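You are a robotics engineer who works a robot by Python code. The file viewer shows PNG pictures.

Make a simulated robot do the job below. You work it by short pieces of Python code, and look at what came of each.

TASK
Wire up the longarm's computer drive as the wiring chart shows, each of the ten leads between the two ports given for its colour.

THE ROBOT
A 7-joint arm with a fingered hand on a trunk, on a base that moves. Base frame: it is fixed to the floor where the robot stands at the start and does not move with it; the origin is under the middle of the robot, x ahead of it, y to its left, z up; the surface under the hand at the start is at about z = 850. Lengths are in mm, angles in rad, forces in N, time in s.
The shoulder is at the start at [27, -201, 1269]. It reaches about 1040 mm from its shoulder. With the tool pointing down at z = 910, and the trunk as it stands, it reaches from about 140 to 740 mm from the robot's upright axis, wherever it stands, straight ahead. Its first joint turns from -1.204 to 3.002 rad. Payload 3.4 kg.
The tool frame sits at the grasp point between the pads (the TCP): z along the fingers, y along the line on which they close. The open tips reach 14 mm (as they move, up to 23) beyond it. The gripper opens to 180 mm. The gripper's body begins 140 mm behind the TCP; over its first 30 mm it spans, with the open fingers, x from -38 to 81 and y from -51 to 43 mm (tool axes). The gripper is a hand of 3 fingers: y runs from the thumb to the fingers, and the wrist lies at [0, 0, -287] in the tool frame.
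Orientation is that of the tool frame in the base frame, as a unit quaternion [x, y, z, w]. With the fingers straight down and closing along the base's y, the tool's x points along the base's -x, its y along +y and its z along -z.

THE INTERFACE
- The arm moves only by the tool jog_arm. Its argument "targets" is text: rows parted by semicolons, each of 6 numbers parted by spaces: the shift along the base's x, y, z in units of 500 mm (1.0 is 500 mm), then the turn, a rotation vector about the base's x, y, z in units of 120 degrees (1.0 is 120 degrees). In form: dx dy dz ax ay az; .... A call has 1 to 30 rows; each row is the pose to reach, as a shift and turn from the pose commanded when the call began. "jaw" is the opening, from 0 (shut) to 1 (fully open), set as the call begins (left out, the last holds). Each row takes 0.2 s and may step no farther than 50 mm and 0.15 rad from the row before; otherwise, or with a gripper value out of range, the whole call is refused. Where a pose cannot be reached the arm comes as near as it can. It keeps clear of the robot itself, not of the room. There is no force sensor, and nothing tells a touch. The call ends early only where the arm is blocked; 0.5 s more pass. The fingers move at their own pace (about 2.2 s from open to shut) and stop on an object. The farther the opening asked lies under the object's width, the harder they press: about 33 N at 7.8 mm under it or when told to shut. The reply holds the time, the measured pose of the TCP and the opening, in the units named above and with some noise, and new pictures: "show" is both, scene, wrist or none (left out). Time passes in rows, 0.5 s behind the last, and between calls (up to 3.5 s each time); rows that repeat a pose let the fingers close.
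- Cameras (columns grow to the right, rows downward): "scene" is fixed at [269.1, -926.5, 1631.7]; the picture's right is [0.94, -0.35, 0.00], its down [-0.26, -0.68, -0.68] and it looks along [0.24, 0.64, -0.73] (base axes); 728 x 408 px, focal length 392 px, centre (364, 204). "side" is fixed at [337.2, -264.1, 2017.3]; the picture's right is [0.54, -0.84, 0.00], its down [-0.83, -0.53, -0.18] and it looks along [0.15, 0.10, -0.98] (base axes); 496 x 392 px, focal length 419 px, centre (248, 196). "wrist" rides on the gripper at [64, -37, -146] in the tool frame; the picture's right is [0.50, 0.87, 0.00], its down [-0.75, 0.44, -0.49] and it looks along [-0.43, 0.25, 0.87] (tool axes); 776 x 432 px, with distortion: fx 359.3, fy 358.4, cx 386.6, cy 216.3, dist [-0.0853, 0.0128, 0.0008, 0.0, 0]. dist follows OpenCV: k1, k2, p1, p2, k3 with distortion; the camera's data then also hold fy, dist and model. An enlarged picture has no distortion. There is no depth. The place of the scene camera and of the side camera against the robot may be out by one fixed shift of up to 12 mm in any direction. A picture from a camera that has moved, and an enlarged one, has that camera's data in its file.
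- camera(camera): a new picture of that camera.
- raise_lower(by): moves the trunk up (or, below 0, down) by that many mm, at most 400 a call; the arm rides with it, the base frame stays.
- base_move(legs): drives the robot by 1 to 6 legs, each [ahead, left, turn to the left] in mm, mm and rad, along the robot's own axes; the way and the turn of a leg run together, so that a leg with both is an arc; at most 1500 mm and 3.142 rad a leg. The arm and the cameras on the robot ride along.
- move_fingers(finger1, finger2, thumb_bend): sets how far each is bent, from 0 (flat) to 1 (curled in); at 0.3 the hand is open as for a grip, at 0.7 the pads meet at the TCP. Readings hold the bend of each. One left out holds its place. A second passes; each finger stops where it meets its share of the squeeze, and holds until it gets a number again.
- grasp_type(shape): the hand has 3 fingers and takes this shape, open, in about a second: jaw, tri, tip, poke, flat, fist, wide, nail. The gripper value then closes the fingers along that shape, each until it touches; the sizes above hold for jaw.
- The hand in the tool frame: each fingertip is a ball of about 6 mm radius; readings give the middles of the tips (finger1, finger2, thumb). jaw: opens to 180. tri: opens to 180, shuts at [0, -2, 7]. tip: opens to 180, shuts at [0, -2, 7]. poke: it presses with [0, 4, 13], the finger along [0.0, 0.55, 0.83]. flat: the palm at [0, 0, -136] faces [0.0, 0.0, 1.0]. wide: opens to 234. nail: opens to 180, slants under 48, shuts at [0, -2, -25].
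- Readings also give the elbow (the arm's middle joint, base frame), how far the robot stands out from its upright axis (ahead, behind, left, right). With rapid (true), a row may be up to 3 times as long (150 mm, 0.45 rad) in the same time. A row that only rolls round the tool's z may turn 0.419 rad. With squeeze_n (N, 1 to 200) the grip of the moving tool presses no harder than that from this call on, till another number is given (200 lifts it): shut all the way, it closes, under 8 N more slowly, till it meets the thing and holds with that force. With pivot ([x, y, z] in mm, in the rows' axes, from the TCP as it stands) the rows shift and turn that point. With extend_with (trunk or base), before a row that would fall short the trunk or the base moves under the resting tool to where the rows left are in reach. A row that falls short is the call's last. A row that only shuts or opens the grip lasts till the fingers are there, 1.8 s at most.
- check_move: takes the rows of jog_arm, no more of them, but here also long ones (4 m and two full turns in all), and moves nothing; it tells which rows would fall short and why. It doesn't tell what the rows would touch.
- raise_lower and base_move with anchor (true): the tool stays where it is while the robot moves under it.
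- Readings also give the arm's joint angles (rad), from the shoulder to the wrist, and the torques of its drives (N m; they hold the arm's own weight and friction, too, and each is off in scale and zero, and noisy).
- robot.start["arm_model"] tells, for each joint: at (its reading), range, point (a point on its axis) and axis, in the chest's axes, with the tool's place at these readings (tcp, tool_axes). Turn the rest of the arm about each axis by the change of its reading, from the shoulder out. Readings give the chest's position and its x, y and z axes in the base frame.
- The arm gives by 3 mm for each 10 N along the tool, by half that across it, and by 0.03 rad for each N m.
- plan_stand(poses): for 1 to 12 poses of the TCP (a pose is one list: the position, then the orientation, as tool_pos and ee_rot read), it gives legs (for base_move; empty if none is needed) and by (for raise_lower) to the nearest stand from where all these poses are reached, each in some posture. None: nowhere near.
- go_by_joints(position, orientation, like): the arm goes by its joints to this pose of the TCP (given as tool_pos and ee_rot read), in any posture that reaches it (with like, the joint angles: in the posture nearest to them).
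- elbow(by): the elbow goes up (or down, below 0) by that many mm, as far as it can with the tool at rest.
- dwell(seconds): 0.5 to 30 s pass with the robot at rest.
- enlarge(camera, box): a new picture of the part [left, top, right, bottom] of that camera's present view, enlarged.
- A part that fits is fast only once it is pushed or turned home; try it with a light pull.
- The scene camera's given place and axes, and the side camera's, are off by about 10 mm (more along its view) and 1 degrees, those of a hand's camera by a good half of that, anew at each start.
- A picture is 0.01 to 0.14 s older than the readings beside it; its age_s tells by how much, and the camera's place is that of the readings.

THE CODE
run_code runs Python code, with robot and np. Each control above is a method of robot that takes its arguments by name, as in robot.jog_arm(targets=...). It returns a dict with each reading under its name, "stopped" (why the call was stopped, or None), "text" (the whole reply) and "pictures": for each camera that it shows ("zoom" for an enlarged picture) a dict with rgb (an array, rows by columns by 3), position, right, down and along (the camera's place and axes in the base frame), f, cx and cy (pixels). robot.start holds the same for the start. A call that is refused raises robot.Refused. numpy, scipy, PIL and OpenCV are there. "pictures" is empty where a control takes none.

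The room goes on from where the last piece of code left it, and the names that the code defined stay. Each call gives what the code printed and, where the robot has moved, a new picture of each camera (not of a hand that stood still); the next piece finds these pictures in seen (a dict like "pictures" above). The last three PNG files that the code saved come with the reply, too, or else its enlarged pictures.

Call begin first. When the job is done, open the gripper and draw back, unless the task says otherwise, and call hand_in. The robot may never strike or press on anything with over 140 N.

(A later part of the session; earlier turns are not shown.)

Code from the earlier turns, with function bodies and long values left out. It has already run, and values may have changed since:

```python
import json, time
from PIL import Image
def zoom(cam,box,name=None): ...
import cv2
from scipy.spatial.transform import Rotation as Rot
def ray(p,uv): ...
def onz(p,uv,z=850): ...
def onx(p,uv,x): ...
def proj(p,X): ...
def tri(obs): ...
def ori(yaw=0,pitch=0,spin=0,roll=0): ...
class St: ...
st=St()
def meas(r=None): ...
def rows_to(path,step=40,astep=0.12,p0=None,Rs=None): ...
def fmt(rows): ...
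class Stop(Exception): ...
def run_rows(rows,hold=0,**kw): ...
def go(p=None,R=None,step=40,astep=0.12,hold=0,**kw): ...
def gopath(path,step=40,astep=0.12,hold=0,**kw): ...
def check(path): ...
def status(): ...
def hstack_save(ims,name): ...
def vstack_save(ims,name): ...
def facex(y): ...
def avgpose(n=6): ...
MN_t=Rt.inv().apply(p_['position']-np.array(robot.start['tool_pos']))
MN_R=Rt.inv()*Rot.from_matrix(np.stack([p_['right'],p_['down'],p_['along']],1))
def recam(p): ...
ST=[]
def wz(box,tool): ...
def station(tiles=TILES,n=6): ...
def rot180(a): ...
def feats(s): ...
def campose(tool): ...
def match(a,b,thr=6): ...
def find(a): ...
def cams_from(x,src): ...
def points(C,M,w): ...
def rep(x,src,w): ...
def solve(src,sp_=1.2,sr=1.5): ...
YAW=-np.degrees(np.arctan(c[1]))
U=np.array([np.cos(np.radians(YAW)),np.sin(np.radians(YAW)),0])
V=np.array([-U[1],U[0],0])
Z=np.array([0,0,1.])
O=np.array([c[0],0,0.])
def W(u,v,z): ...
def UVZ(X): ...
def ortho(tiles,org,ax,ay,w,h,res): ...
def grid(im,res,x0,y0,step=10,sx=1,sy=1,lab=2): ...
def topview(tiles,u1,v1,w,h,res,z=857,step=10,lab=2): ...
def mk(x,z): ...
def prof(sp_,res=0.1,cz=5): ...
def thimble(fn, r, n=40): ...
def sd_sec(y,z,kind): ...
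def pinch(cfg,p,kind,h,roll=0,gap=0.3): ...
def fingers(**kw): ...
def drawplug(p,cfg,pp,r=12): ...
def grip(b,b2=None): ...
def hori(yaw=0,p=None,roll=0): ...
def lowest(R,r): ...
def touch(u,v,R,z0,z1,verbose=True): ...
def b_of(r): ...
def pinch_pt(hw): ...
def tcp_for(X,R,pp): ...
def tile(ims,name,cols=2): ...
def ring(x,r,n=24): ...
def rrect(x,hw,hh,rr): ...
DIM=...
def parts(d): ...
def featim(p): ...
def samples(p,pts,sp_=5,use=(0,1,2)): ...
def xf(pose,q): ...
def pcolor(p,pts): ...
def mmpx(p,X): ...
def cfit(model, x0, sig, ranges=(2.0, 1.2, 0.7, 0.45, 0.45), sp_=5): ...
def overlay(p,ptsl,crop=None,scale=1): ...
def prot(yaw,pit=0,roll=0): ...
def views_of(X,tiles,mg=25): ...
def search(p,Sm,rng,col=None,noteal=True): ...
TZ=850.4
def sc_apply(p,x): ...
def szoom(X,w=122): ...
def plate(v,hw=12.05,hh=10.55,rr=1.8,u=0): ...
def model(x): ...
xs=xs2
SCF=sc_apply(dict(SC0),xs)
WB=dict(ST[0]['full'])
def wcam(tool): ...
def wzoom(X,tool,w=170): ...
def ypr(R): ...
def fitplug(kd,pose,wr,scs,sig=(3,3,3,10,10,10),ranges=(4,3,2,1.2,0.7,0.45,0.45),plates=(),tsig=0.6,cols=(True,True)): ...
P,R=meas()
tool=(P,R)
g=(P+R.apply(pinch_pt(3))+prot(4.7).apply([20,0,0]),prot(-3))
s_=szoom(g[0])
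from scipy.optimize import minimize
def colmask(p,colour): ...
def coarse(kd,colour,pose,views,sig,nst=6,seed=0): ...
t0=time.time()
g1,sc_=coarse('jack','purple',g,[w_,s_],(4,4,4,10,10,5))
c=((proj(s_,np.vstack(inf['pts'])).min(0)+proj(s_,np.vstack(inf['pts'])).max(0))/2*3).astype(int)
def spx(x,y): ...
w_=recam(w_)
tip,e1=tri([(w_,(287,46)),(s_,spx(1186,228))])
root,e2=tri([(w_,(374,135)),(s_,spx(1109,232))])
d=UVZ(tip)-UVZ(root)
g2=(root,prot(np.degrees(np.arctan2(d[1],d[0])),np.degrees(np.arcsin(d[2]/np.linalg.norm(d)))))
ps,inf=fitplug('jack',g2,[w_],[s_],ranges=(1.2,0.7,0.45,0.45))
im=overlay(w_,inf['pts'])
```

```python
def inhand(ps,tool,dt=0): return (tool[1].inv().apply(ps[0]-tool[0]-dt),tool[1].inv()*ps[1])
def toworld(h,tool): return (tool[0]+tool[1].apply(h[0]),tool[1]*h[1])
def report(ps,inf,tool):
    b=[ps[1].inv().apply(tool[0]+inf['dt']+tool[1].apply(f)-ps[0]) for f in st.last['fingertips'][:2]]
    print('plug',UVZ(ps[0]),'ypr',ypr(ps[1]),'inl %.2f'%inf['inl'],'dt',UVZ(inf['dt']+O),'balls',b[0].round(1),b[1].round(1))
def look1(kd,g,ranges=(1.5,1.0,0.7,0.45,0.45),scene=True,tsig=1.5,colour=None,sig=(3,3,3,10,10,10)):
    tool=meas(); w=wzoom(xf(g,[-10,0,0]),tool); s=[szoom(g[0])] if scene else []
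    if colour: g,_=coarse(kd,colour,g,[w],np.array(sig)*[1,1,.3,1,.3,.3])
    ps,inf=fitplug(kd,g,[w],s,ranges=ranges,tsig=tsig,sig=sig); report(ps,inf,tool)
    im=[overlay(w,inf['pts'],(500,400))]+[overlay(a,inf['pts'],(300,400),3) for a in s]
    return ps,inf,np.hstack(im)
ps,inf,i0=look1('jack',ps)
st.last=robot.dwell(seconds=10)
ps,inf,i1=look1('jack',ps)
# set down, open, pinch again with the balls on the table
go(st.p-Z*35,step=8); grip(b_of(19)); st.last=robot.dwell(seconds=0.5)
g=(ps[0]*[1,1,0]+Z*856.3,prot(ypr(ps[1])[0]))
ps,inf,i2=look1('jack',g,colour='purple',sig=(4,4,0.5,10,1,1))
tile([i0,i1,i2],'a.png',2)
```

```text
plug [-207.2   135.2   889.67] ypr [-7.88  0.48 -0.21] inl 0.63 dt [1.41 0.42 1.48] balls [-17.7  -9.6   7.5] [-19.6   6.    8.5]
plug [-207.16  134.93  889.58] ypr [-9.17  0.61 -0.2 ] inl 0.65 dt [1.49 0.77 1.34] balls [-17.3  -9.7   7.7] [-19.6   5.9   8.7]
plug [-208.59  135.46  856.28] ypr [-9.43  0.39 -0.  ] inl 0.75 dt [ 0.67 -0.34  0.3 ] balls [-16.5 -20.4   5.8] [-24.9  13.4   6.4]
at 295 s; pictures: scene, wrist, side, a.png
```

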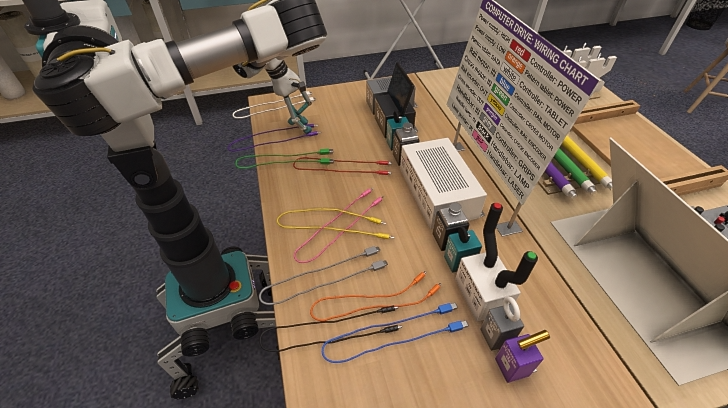

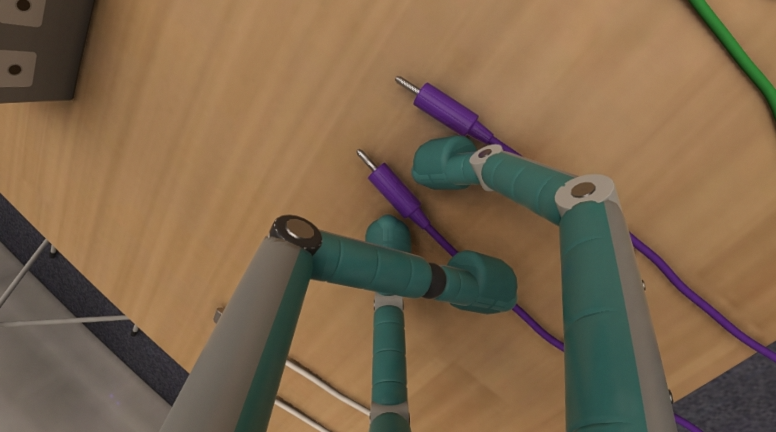

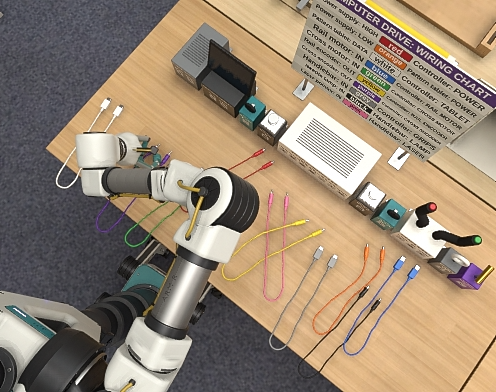

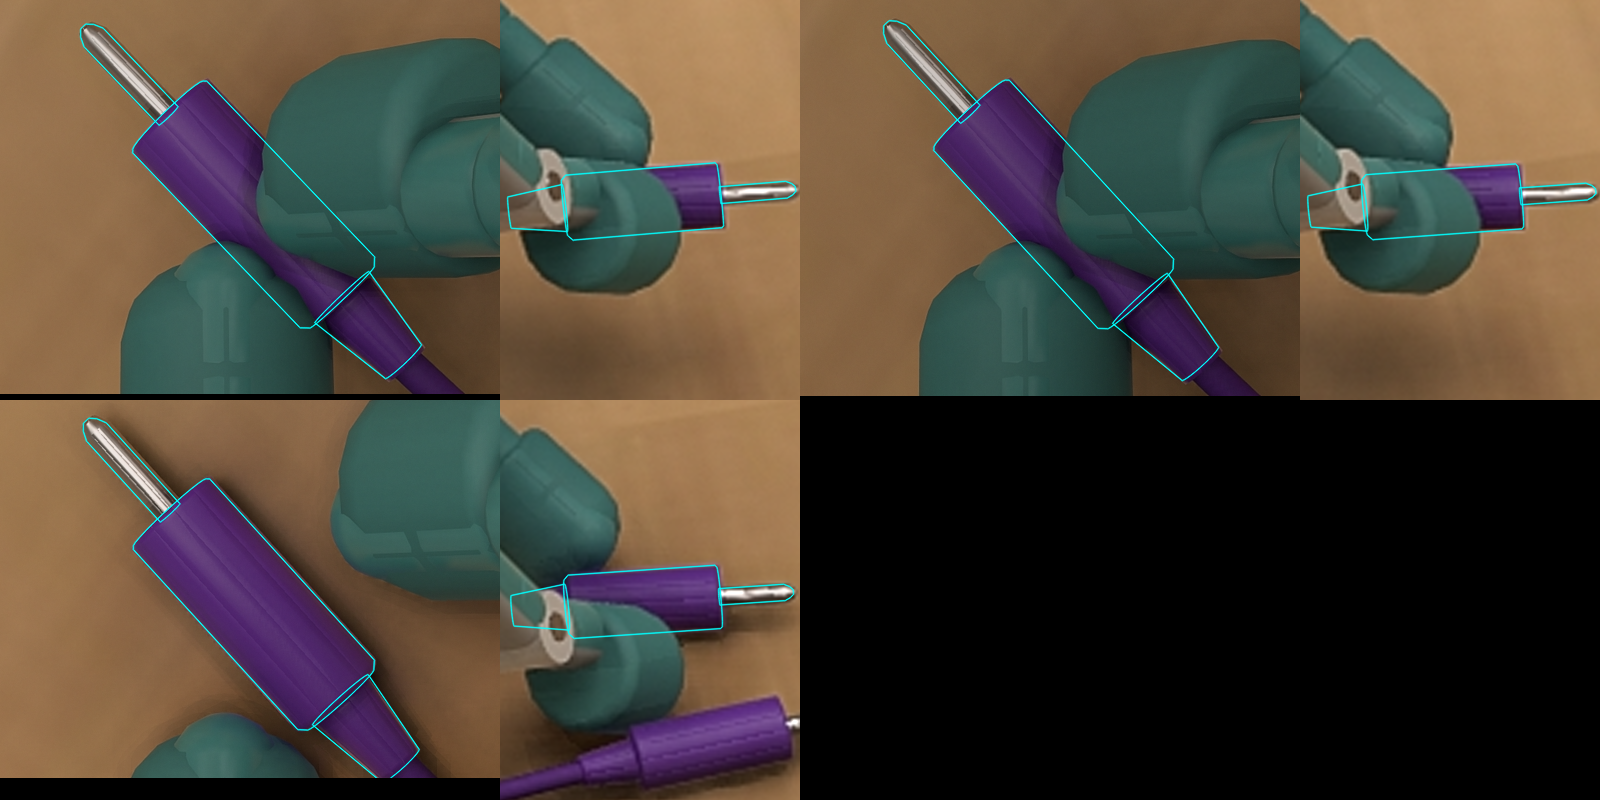

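```python
yw=ypr(ps[1])[0]; R1=hori(yw); pp=pinch_pt(5.8)
X=xf(ps,[-20,0,0]); X[2]=856.4
go(tcp_for(X+Z*5,R1,pp),R1,step=5); grip(b_of(16.5))
for dz in (2,0,-1.2):
    r=go(tcp_for(X+Z*dz,R1,pp),step=5); print(dz,meas()[0]-st.p,r['fingertips'][:2],r['joint torques'])
ims=[]
ps,inf,im=look1('jack',ps);ims.append(im)
for rr in (13,11):
    r=grip(b_of(rr)); print(rr,r['fingertips'][:2],r['bend'])
    ps,inf,im=look1('jack',ps);ims.append(im)
go(st.p+Z*40,step=8); print(st.last['fingertips'][:2])
ps,inf,im=look1('jack',(ps[0]+Z*39,ps[1]),colour='purple');ims.append(im)
tile(ims,'a.png',2)
```

```text
2 [-1.34  0.51  0.2 ] [[15.3, 9.2, 7.6], [-14.4, 9.0, 6.9]] [19.62, 0.61, 10.06, 0.07, -0.97, -0.17, 0.12]
0 [-2.14  0.81  2.8 ] [[14.9, 7.9, 7.0], [-14.5, 7.7, 6.3]] [18.66, 0.94, 8.8, -0.12, -0.86, 0.13, -0.05]
-1.2 [-1.04 -0.59  4.  ] [[15.1, 8.3, 7.5], [-14.9, 8.5, 8.5]] [17.65, 1.02, 7.13, -0.24, -0.33, 0.38, -0.07]
plug [-208.45  135.86  855.98] ypr [-8.96 -0.72 -0.  ] inl 0.68 dt [ 0.57 -0.01  0.07] balls [-21.7 -16.1   2.1] [-21.6  13.9   1.2]
13 [[10.8, 10.1, 6.0], [-11.2, 10.6, 6.1]] [0.67, 0.66, 1.0]
plug [-209.62  135.39  854.63] ypr [-4.87 -6.96  0.05] inl 0.72 dt [-3.36 -0.63 -2.08] balls [-27.6  -9.   -2.9] [-26.5  13.   -2.9]
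11 [[9.6, 19.1, 3.9], [-11.6, 19.0, 3.8]] [0.65, 0.65, 1.0]
plug [-209.18  136.21  853.01] ypr [ -3.61 -12.45   0.2 ] inl 0.52 dt [ 1.05 -1.33 -1.43] balls [-31.6  -9.1  -3. ] [-29.6  12.   -2.5]
[[10.1, 6.3, 7.2], [-9.4, 6.9, 7.0]]
plug [-218.83  128.61  888.5 ] ypr [  0.8  -14.65   1.2 ] inl 0.29 dt [-0.12  0.5   1.87] balls [-12.8   2.4   5.3] [-10.   21.7   5.7]
at 307 s; pictures: scene, wrist, side, a.png
```

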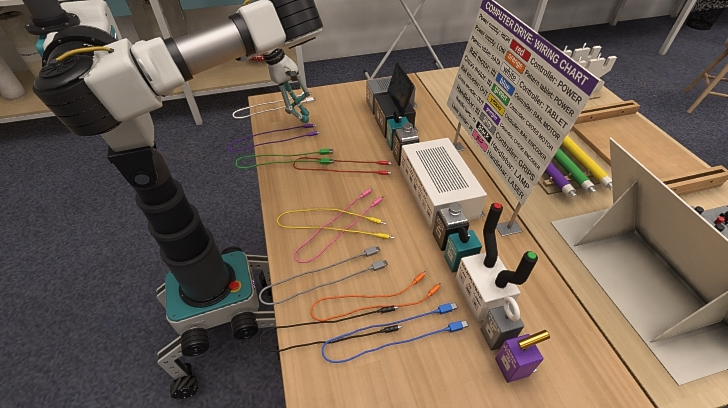

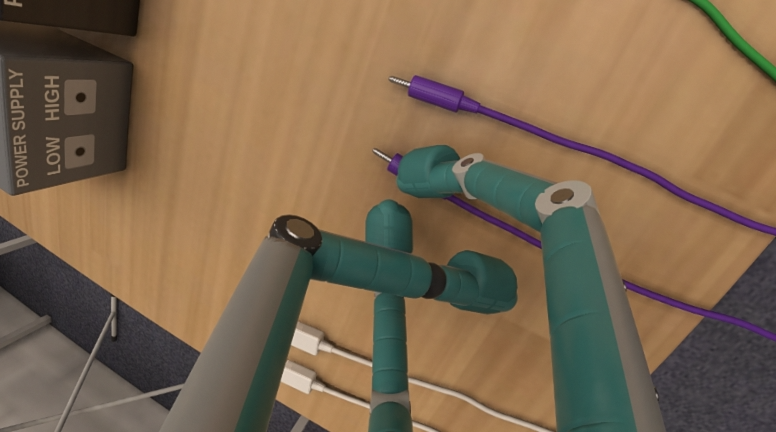

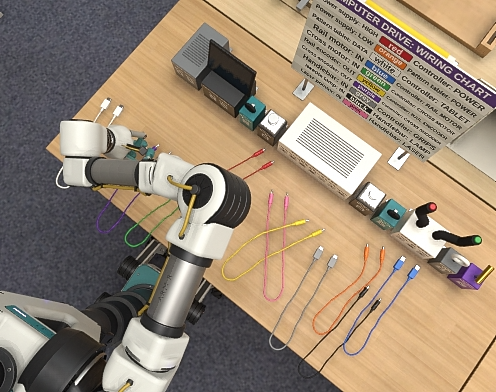

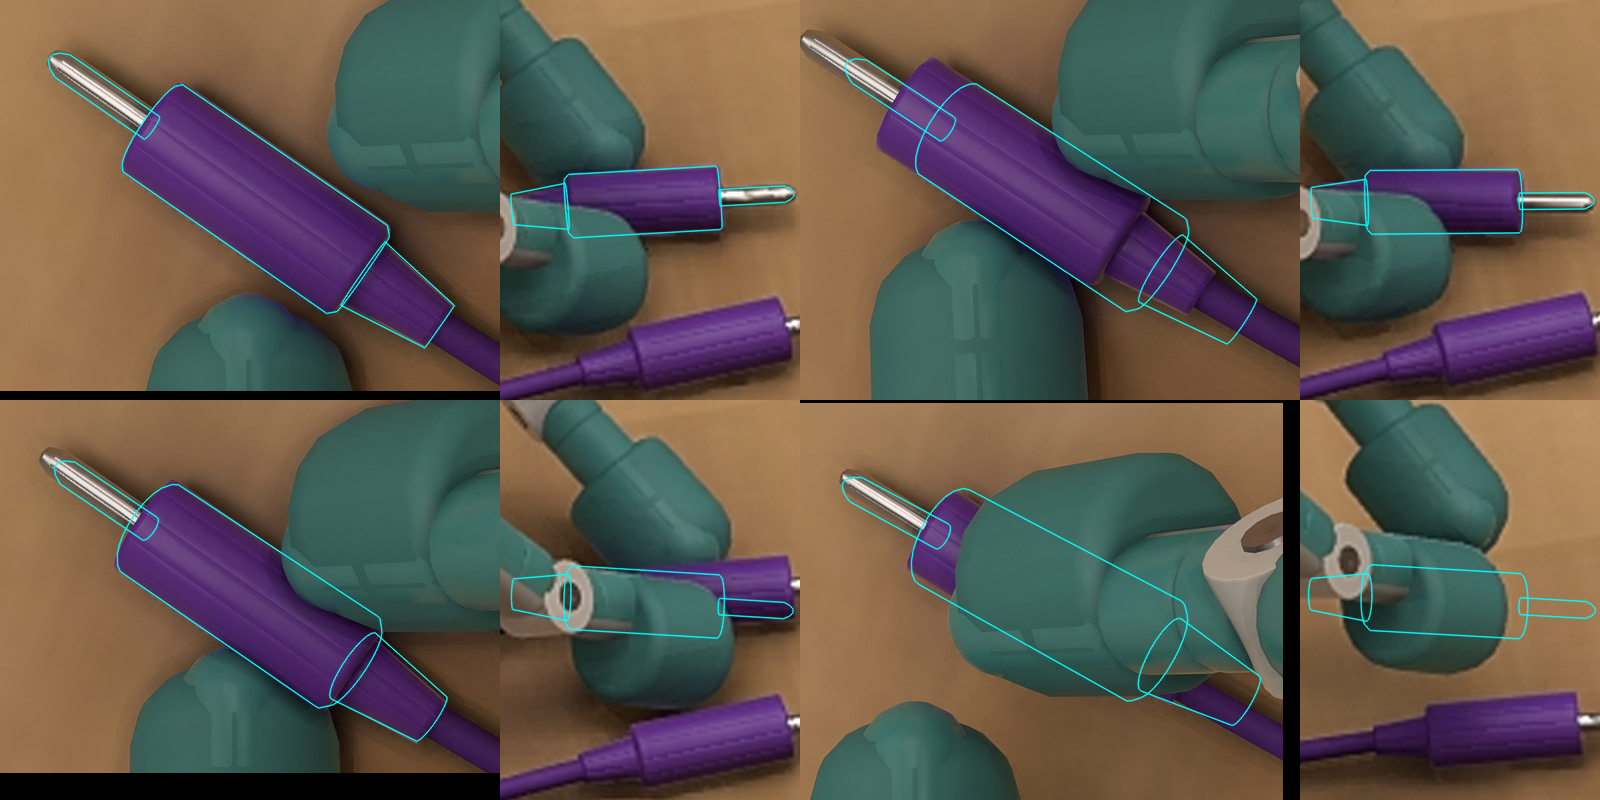

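```python
def raw_tool(p):
    M=Rot.from_matrix(np.stack([p['right'],p['down'],p['along']],1)); R=M*MN_R.inv()
    return p['position']-R.apply(MN_t),R
def log(tag=''):
    r=st.last;P,R=meas(); print(tag,'t',r['time'],'err',UVZ(P-st.p+O),np.degrees((R*st.R.inv()).as_rotvec()),'ft',r['fingertips'][:2],r['bend'][:2],'tq',r['joint torques'][:6])
grip(b_of(24)); go(st.p+Z*10-U*0); log()
def find_on_table(kd,colour,u,v,yw,sig=(5,5,0.3,12,0.5,0.5),w=200):
    tool=meas(); g=(W(u,v,TZ+DIM[kd]['hh']+0.1),prot(yw)); wz_=wzoom(xf(g,[-12,0,0]),tool,w)
    g,sc=coarse(kd,colour,g,[wz_],sig)
    ps,inf=fitplug(kd,g,[wz_],[],sig=(3,3,0.5,8,1,1),ranges=(1.5,1,0.6,0.45),tsig=0.01)
    print(colour,'at',UVZ(ps[0]),ypr(ps[1]),'inl %.2f score %.0f'%(inf['inl'],sc))
    return ps,overlay(wz_,inf['pts'],(400,400))
go(st.p+V*-12); 
ps,im=find_on_table('jack','purple',-203,135,-5,sig=(8,6,.3,12,.5,.5))
tile([im,szoom(ps[0])],'a.png')
```

```text
t 309.0 err [0.02 0.42 0.7 ] [ 0.19 -0.08 -0.03] ft [[22.0, 11.4, 6.6], [-20.4, 12.3, 6.5]] [0.62, 0.62] tq [20.35, 1.58, 9.52, -0.6, -0.92, -0.09]
purple at [-210.79  138.69  856.23] [-6.85 -0.26  0.  ] inl 0.78 score 362
at 310 s; pictures: scene, wrist, side, a.png
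```

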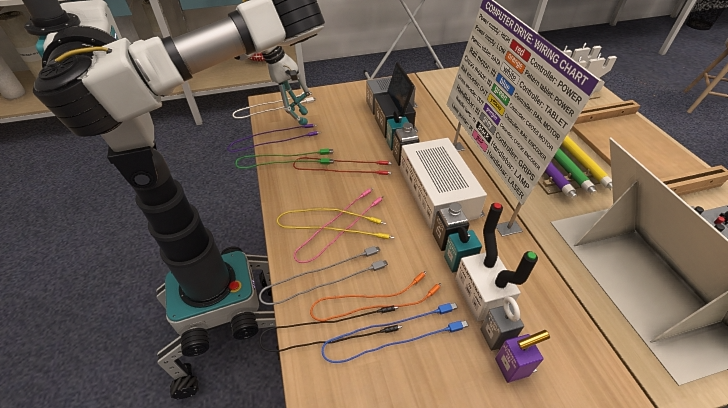

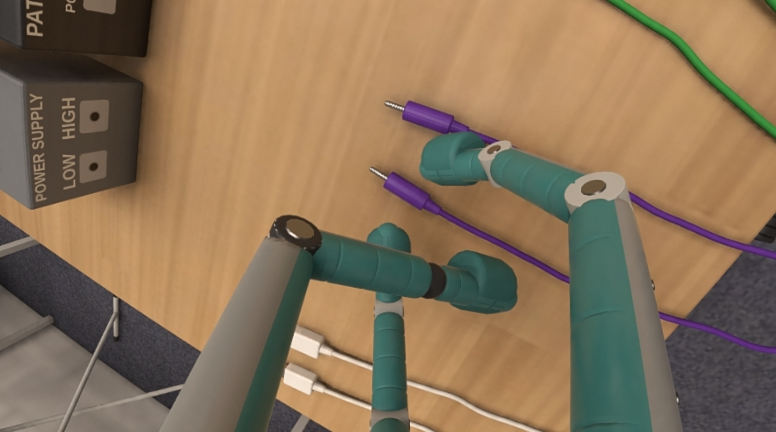

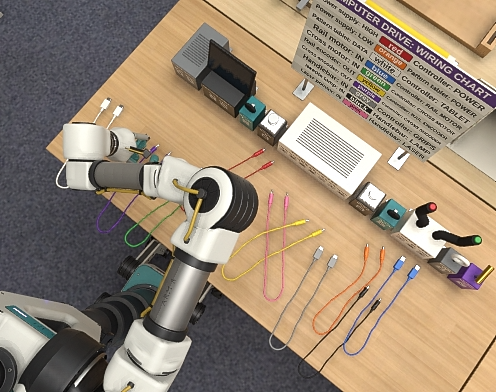

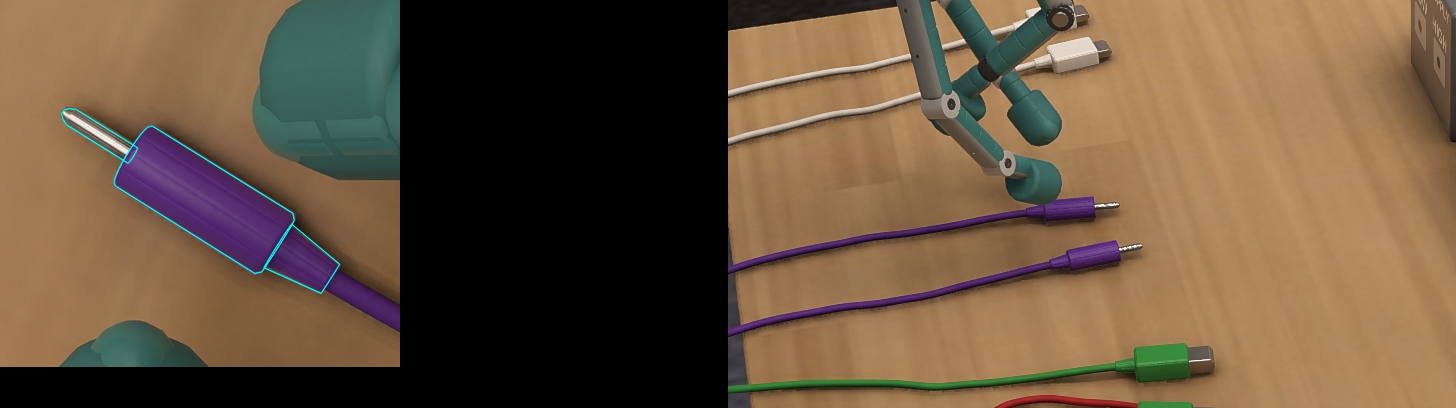

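```python
PITCH=12
yw=ypr(ps[1])[0]; R1=hori(yw); pp=pinch_pt(5.8)
X=xf(ps,[-19,0,0]); X[2]=856.4
grip(b_of(20)); go(tcp_for(X+Z*15,R1,pp),R1,step=15)
ps,im=find_on_table('jack','purple',*UVZ(ps[0])[:2],yw); X=xf(ps,[-19,0,0]); X[2]=856.4
go(tcp_for(X+Z*5,R1,pp),R1,step=5); grip(b_of(16.5))
def ballz():
    P,R=meas(); return np.mean([(P+R.apply(f))[2] for f in st.last['fingertips'][:2]])
for dz in (3,2,1.3):
    r=go(tcp_for(X+Z*dz,R1,pp),step=5); log(dz); print('   ballz',ballz())
ims=[]
for rr in (13.5,12,10.5):
    r=grip(b_of(rr)); log(rr)
    for k in range(2): st.last=robot.dwell(seconds=0.5); log('  ')
ps,inf,im=look1('jack',ps);ims.append(im)
for k in range(3):
    go(st.p+Z*(4,8,25)[k],step=8); log('lift')
    ps,inf,im=look1('jack',(ps[0]+Z*(3,8,25)[k],ps[1]),colour='purple');ims.append(im)
tile(ims,'a.png',2)
```

```text
purple at [-211.74  137.75  855.35] [-7.08  0.58 -0.01] inl 0.76 score 341
3 t 314.4 err [-0.89 -1.56  0.94] [ 0.27 -0.04 -0.16] ft [[14.5, 8.3, 6.6], [-15.1, 9.1, 7.4]] [0.65, 0.65] tq [20.23, 0.42, 10.36, -0.75, -1.03, 0.01]
   ballz 860.0487552723845
2 t 315.0 err [ 0.43 -1.63 -0.06] [ 0.27 -0.04 -0.16] ft [[14.5, 8.3, 6.6], [-15.1, 9.1, 7.4]] [0.65, 0.65] tq [20.51, 1.71, 10.02, -0.48, -0.95, -0.07]
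   ballz 858.0487552723845
1.3 t 315.5 err [ 0.5  -1.42  0.54] [ 0.27 -0.04 -0.16] ft [[14.5, 8.3, 6.6], [-15.1, 9.1, 7.4]] [0.65, 0.65] tq [20.25, 0.85, 9.83, -0.85, -0.89, 0.0]
   ballz 857.9487552723845
13.5 t 316.9 err [ 0.76 -1.    1.34] [ 0.27 -0.04 -0.16] ft [[14.5, 8.3, 6.6], [-14.0, 7.4, 7.0]] [0.65, 0.66] tq [19.96, 1.03, 9.76, -0.48, -0.93, -0.14]
   t 317.4 err [ 1.07 -1.07  0.84] [ 0.27 -0.04 -0.16] ft [[11.9, 7.0, 7.3], [-13.3, 8.5, 6.6]] [0.67, 0.66] tq [20.75, 0.82, 10.07, 0.15, -1.06, -0.04]
   t 317.9 err [ 1.06 -0.97  0.94] [ 0.27 -0.04 -0.16] ft [[11.9, 6.8, 7.3], [-13.1, 7.2, 7.6]] [0.66, 0.66] tq [21.03, 1.43, 10.0, 0.04, -0.88, -0.2]
12 t 318.8 err [ 0.96 -0.98  0.94] [ 0.27 -0.04 -0.16] ft [[11.6, 5.4, 7.7], [-12.4, 6.8, 7.2]] [0.67, 0.67] tq [20.6, 0.91, 9.92, -0.09, -0.94, -0.19]
   t 319.3 err [ 1.06 -0.97  0.94] [ 0.27 -0.04 -0.16] ft [[11.6, 5.4, 7.7], [-12.4, 6.8, 7.2]] [0.67, 0.67] tq [21.28, 0.87, 10.27, -0.13, -0.98, -0.08]
   t 319.8 err [ 1.06 -0.97  0.94] [ 0.27 -0.04 -0.16] ft [[11.6, 5.4, 7.7], [-12.4, 6.8, 7.2]] [0.67, 0.67] tq [20.76, 1.23, 9.72, -0.38, -0.94, -0.14]
10.5 t 321.1 err [ 0.93 -0.68  0.64] [ 0.27 -0.04 -0.16] ft [[10.1, 5.2, 7.0], [-10.2, 4.5, 6.7]] [0.68, 0.68] tq [20.43, 1.79, 10.34, -0.02, -1.08, 0.0]
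   t 321.6 err [ 0.82 -0.59  0.74] [ 0.27 -0.04 -0.16] ft [[10.0, 6.0, 7.4], [-10.2, 4.5, 6.7]] [0.68, 0.68] tq [21.3, 0.86, 10.77, -0.25, -1.04, -0.09]
   t 322.1 err [ 0.81 -0.49  0.74] [ 0.27 -0.04 -0.16] ft [[10.0, 6.0, 7.4], [-10.2, 4.5, 6.7]] [0.68, 0.68] tq [21.33, 0.34, 10.73, 0.1, -1.09, -0.08]
plug [-208.56  137.3   856.39] ypr [-6.71  1.37 -0.01] inl 0.74 dt [ 0.3  -0.17 -0.43] balls [-20.2 -10.3   1.9] [-18.7   9.9   3. ]
lift t 322.9 err [-0.64 -1.04  0.44] [ 0.27 -0.04 -0.16] ft [[10.0, 6.0, 7.4], [-10.2, 4.5, 6.7]] [0.68, 0.68] tq [21.35, 1.84, 10.42, -0.64, -0.85, -0.08]
plug [-209.16  137.16  860.5 ] ypr [-6.69  1.66 -0.01] inl 0.75 dt [ 1.14  0.23 -0.05] balls [-20.2 -10.3   2. ] [-18.7   9.9   3.1]
lift t 323.5 err [-1.23  0.82  0.84] [ 0.27 -0.04 -0.16] ft [[10.0, 6.0, 7.4], [-10.2, 4.5, 6.7]] [0.68, 0.68] tq [21.04, 1.76, 10.5, -0.05, -0.87, -0.23]
plug [-210.07  138.7   868.37] ypr [-6.63  1.74 -0.02] inl 0.79 dt [ 0.8  -0.21 -0.34] balls [-20.2 -10.4   2.3] [-18.7   9.8   3.3]
lift t 324.9 err [-1.55  0.08  2.44] [ 0.27 -0.04 -0.16] ft [[10.0, 6.0, 7.4], [-10.2, 4.5, 6.7]] [0.68, 0.68] tq [21.41, 0.88, 10.38, 0.05, -0.92, -0.25]
plug [-209.8   138.17  894.58] ypr [-6.69  2.63 -0.02] inl 0.73 dt [ 1.36 -0.13 -0.64] balls [-20.2 -10.5   2.7] [-18.7   9.7   3.7]
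at 325 s; pictures: scene, wrist, side, a.png
```

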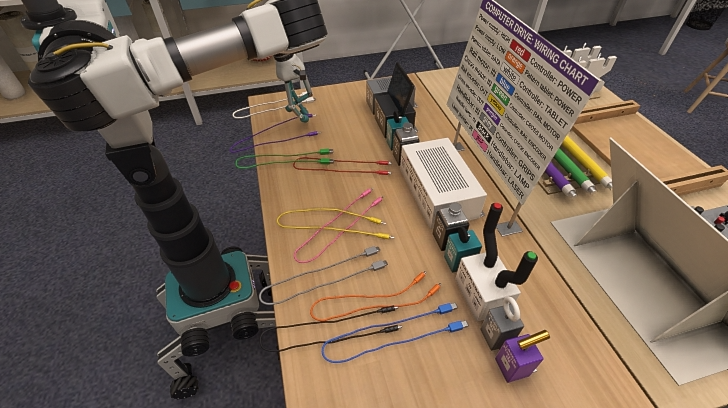

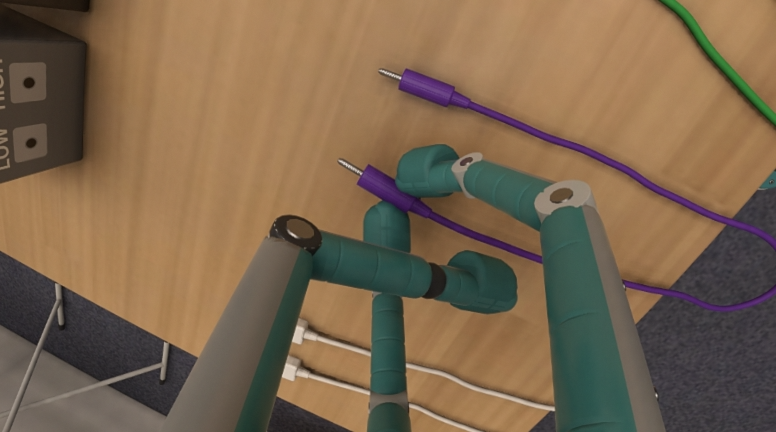

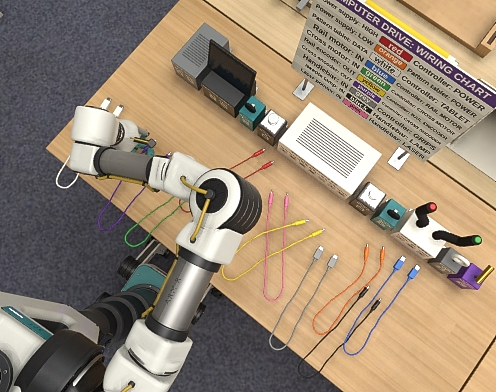

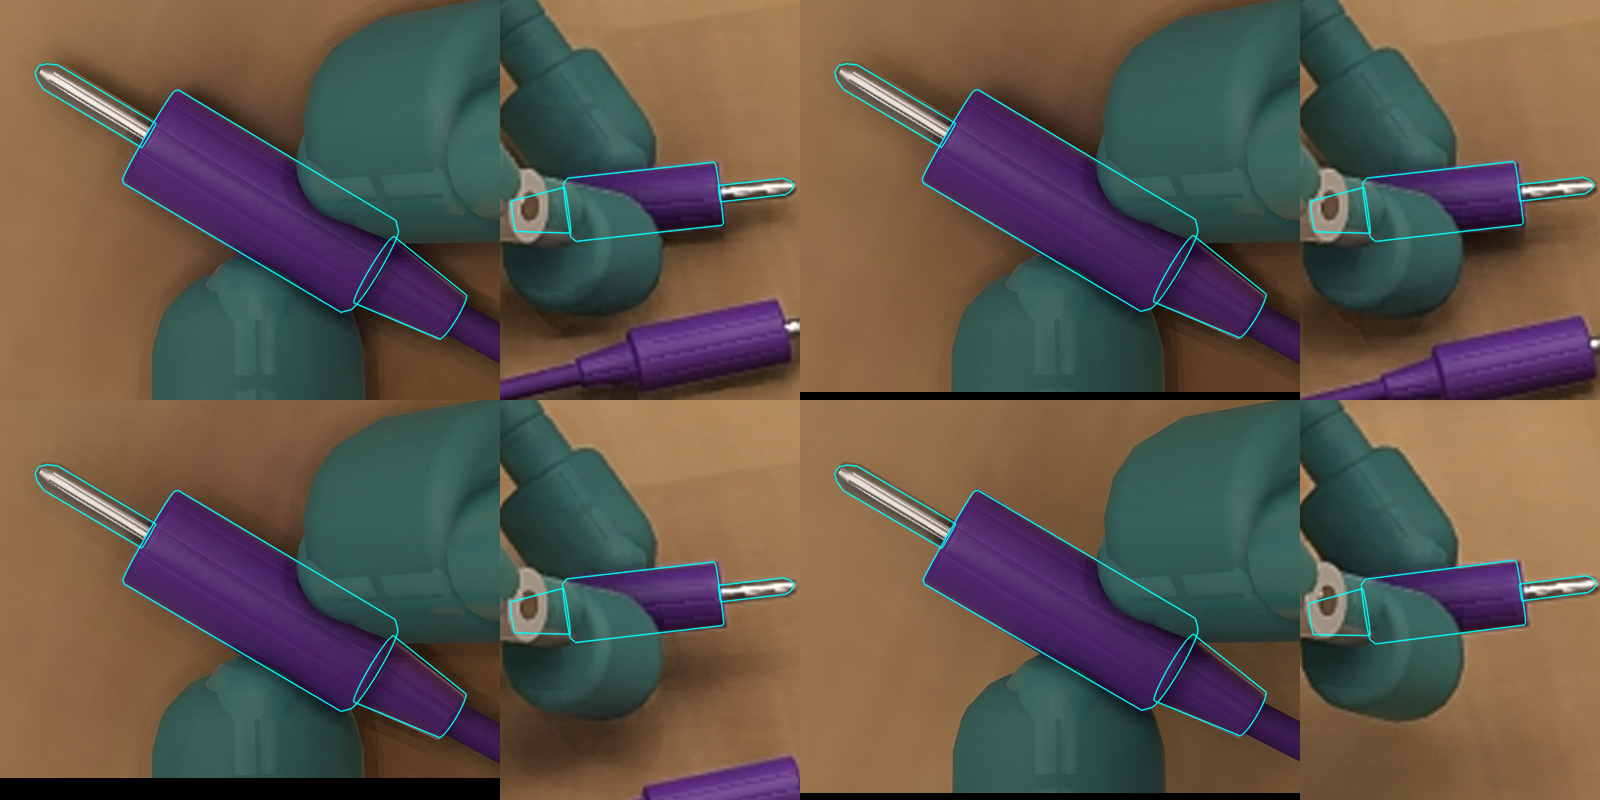

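```python
ims=[]
for rr in (9,):
    r=grip(b_of(rr)); log(rr)
    for k in range(2): st.last=robot.dwell(seconds=0.5); log('  ')
    ps,inf,im=look1('jack',ps);ims.append(im)
H=inhand(ps,meas(),inf['dt'])
path=[(W(-260,150,1000),hori(0,15)),(W(-260,170,1200),hori(0,35)),(W(-230,200,1400),hori(0,55)),(W(-200,230,1510),hori(0,65))]
print(check(path))
gopath(path[:2],step=20); log()
ps,inf,im=look1('jack',toworld(H,meas()),scene=False,tsig=0.01,sig=(1,1,1,5,5,5));ims.append(im)
tile(ims,'a.png',2)
```

```text
9 t 326.3 err [-1.57  0.28  2.64] [ 0.27 -0.04 -0.16] ft [[9.4, 6.9, 8.0], [-11.6, 6.2, 7.4]] [0.67, 0.67] tq [20.62, 1.4, 10.54, -0.62, -0.98, -0.15]
   t 326.9 err [-1.57  0.28  2.64] [ 0.27 -0.04 -0.16] ft [[9.8, 5.7, 6.6], [-9.4, 4.5, 7.7]] [0.67, 0.68] tq [20.6, 1.47, 10.4, -0.04, -0.99, -0.07]
   t 327.4 err [-1.57  0.28  2.64] [ 0.27 -0.04 -0.16] ft [[9.8, 5.7, 6.6], [-9.4, 4.5, 7.7]] [0.67, 0.68] tq [21.11, 1.81, 10.51, -0.18, -0.98, -0.09]
plug [-210.35  137.4   894.45] ypr [-9.23  4.42  0.09] inl 0.72 dt [ 1.55 -0.31 -0.22] balls [-18.8 -10.3   4.8] [-18.2   8.9   4. ]
every row is in reach
fingertips at the last pose, as now bent (base frame): [[511.0, 239.0, 1502.0], [514.0, 258.0, 1503.0], [451.0, 254.0, 1478.0]]
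 t 331.4 err [-0.75  1.66 -3.1 ] [0.04 0.05 0.18] ft [[9.8, 5.7, 6.6], [-9.4, 4.5, 7.7]] [0.67, 0.68] tq [15.83, 6.8, 9.42, -4.19, -1.07, -0.44]
plug [-243.54  170.57 1195.39] ypr [-5.24 34.3   2.19] inl 0.80 dt [ 0.  0. -0.] balls [-18.2 -10.2   4.2] [-18.5   9.1   3.4]
at 332 s; pictures: scene, wrist, side, a.png
```

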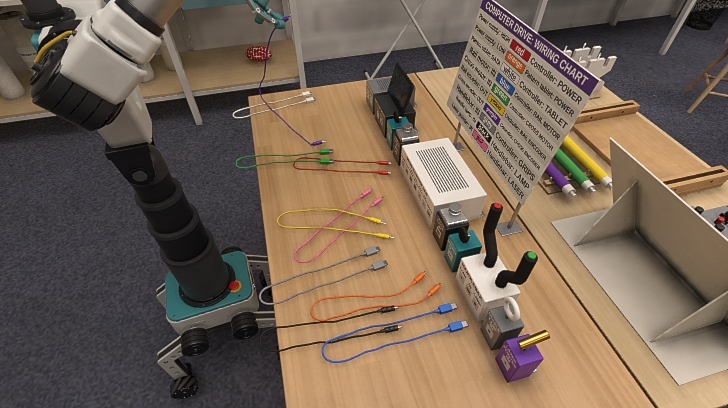

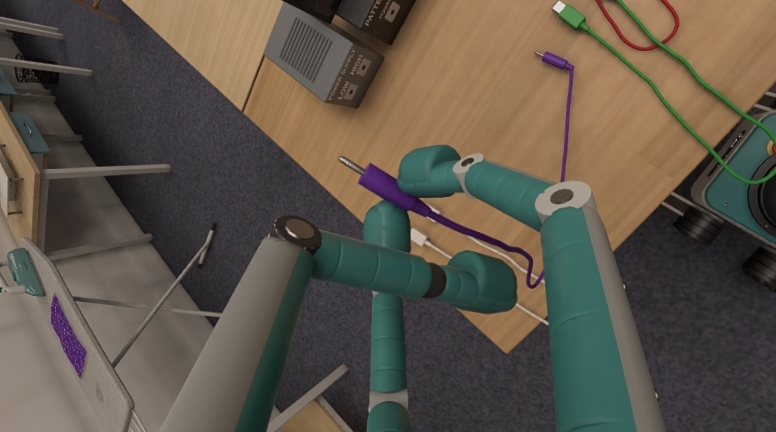

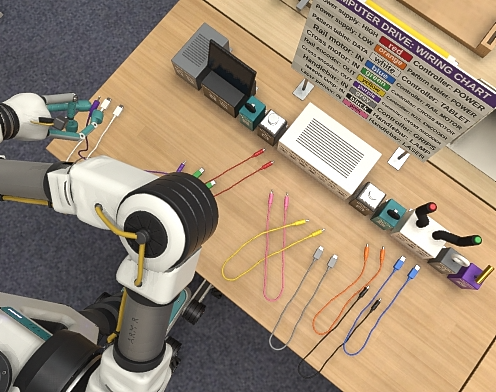

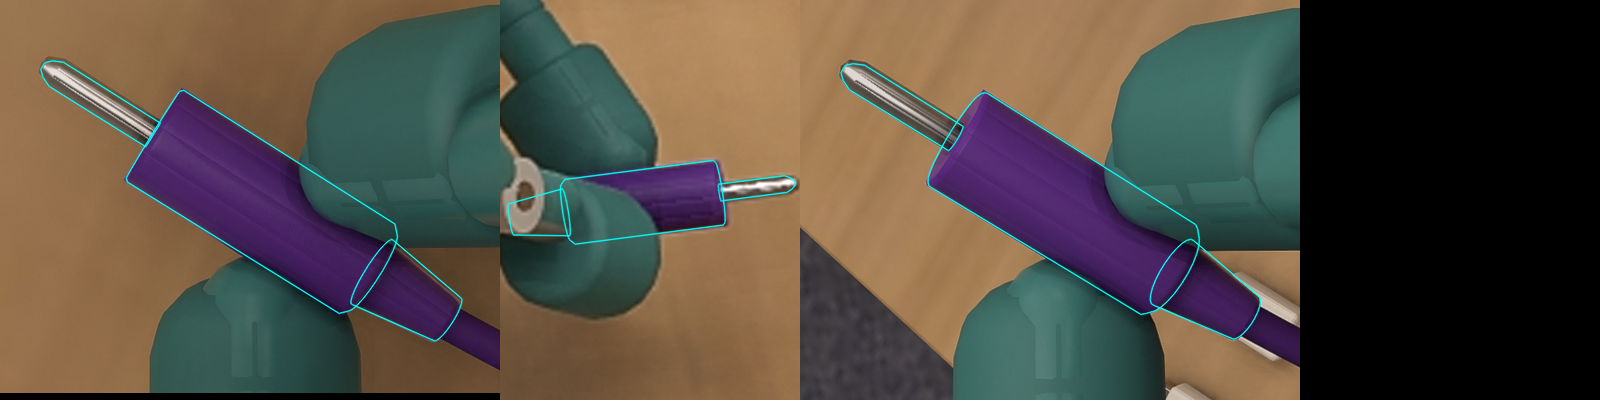

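```python
gopath([(W(-230,130,1400),hori(0,55)),(W(-200,130,1490),hori(0,65))],step=15); log(); status()
a=zoom('scene',[200,0,420,160]); st.last=robot.dwell(seconds=2); b=zoom('scene',[200,0,420,160])
tile([a,b],'a.png')
```

```text
t 341.7 err [0.51 0.84 0.  ] [0.05 0.2  0.06] ft [[9.8, 5.7, 6.6], [-9.4, 4.5, 7.7]] [0.67, 0.68] tq [13.33, 6.47, 6.82, -6.79, -1.22, -0.29]
pos [ 499.1  150.  1490. ] err [0.59 0.78 0.  ] rot err(deg) [0.05 0.2  0.06] w 51.0 q [2.552, 0.058, -1.555, 1.883, 1.431, -1.714, -1.278] elbow [248.9, -189.9, 1598.2]
at 344 s; pictures: scene, wrist, side, a.png
```

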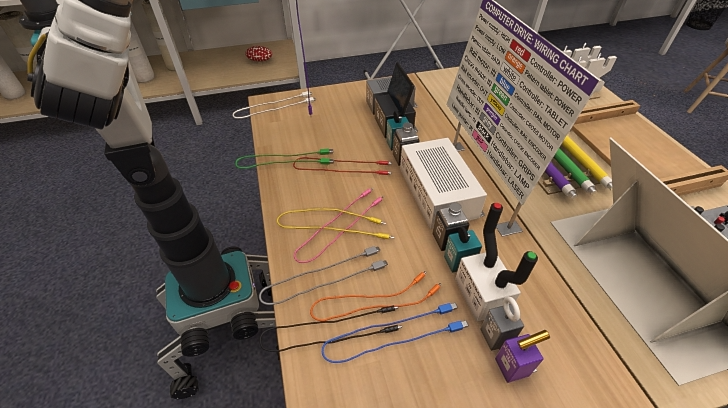

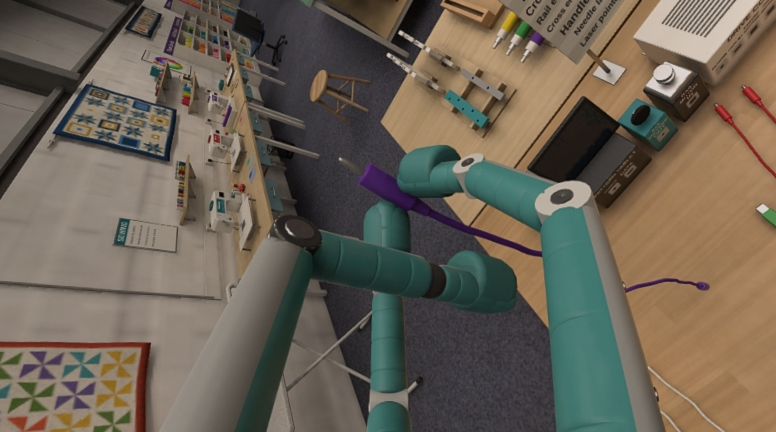

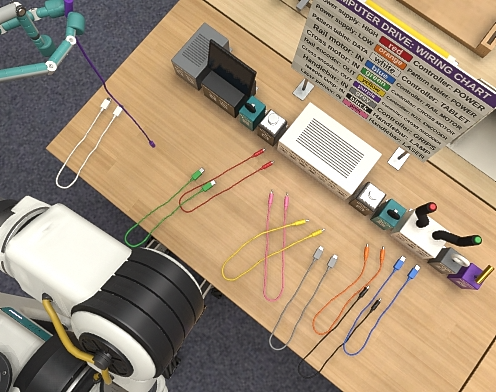

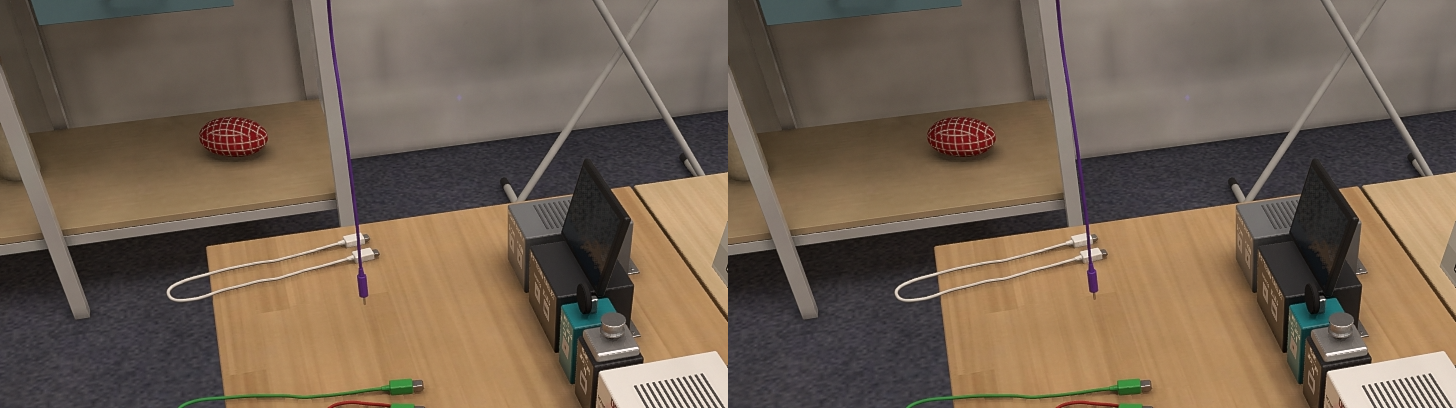

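```python
o,d=ray(SCF,(310.2,119.5)); t=(130-UVZ(o)[1])/(d@V); print('tip',UVZ(o+d*t))
Lp=1490-UVZ(o+d*t)[2]; print(Lp)
zt=TZ+Lp
path=[(W(-150,245,zt+50),hori(0,62)),(W(-150,245,zt+5),hori(0,60)),(W(-230,245,zt-70),hori(0,55)),(W(-340,250,zt-190),hori(0,42)),(W(-350,285,zt-260),hori(0,32)),(W(-250,290,zt-420),hori(0,20)),(W(-195,290,920),hori(0,12))]
print(check(path))
gopath(path[:2],step=15,hold=3); gopath(path[2:5],step=15); status()
a=zoom('scene',[200,20,420,160])
gopath(path[5:],step=15); status()
b=zoom('scene',[200,20,420,160]); tile([a,b],'a.png')
```

```text
tip [-218.23  130.    885.65]
604.3521214066894
every row is in reach
fingertips at the last pose, as now bent (base frame): [[512.0, 299.0, 912.0], [516.0, 318.0, 912.0], [459.0, 314.0, 947.0]]
pos [ 364.2  316.3 1195.3] err [-0.45 -2.05  0.55] rot err(deg) [-0.04 -0.04 -0.04] w 51.3 q [2.251, -0.396, -1.518, 1.717, 1.696, -1.611, -0.941] elbow [294.4, -23.4, 1491.5]
pos [520.2 306.4 920.2] err [ 0.82 -1.53  0.2 ] rot err(deg) [ 0.11 -0.19 -0.07] w 51.3 q [1.724, -0.365, -1.902, 1.312, 1.569, -1.278, -1.353] elbow [374.8, -36.3, 1298.2]
at 360 s; pictures: scene, wrist, side, a.png
```

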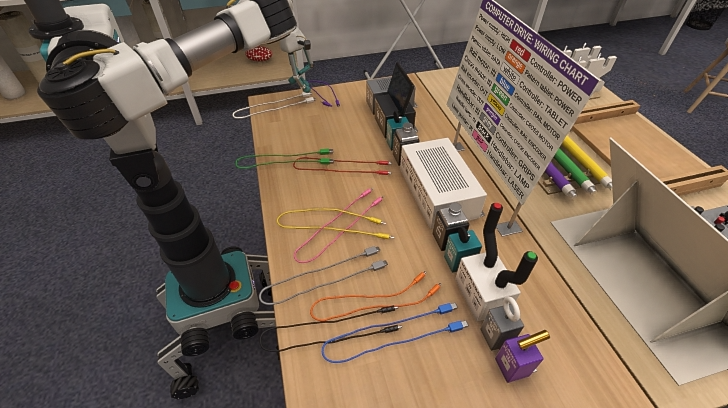

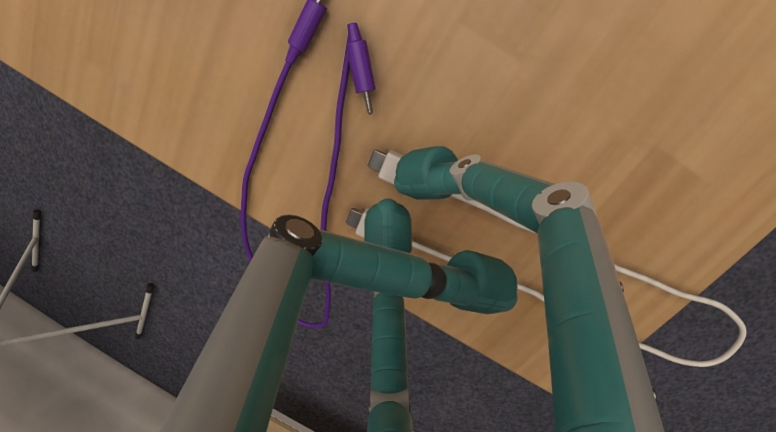

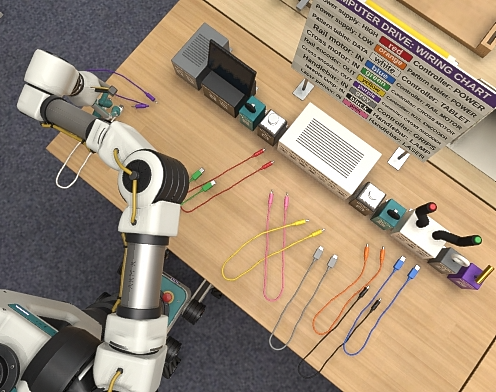

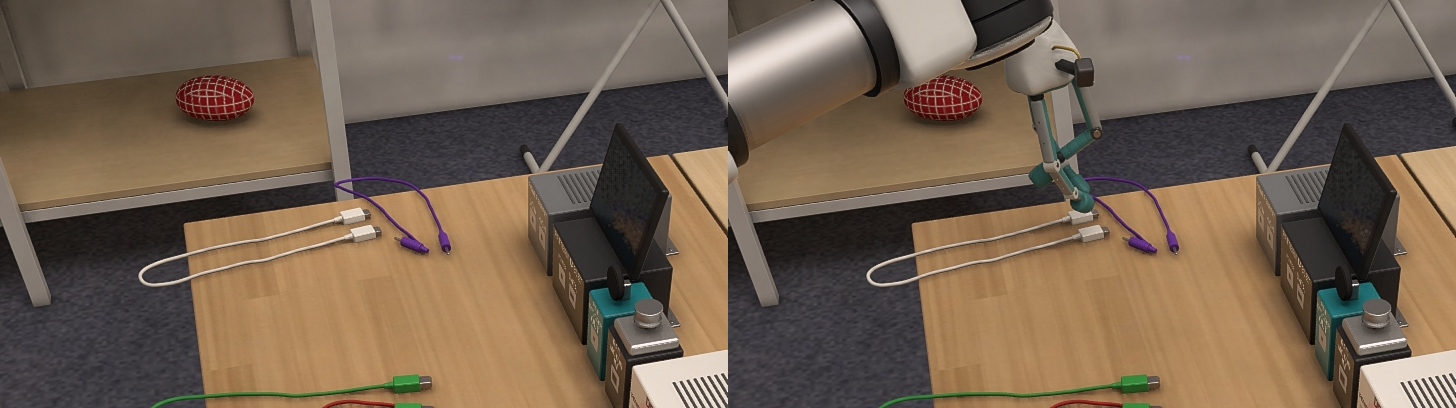

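```python
grip(b_of(24)); go(W(-200,250,1000),hori(0,8)); 
P,R=meas(); tl=[recam(wz(b,(P,R))) for b in [[130,0,450,178],[400,0,776,210],[130,170,450,348],[400,200,776,410]]]
Image.fromarray(topview(tl,-20,480,340,330,0.33,step=20,lab=2)).save('a.png')
def scene_map(name,v1=460,w=1300,u1=20,h=520,res=0.85,z=853):
    ts=[]
    for y in range(60,408,85):
        for x in range(205,520,155):
            p=dict(zoom('scene',[x,min(y,408-92),x+164,min(y,408-92)+92])); ts.append(sc_apply(p,xs))
    im=topview(ts,u1,v1,w,h,res,z,step=50,lab=2); Image.fromarray(im).save(name); return ts
ts=scene_map('b.png')
```

```text
at 363 s; pictures: scene, wrist, side, a.png, b.png
```

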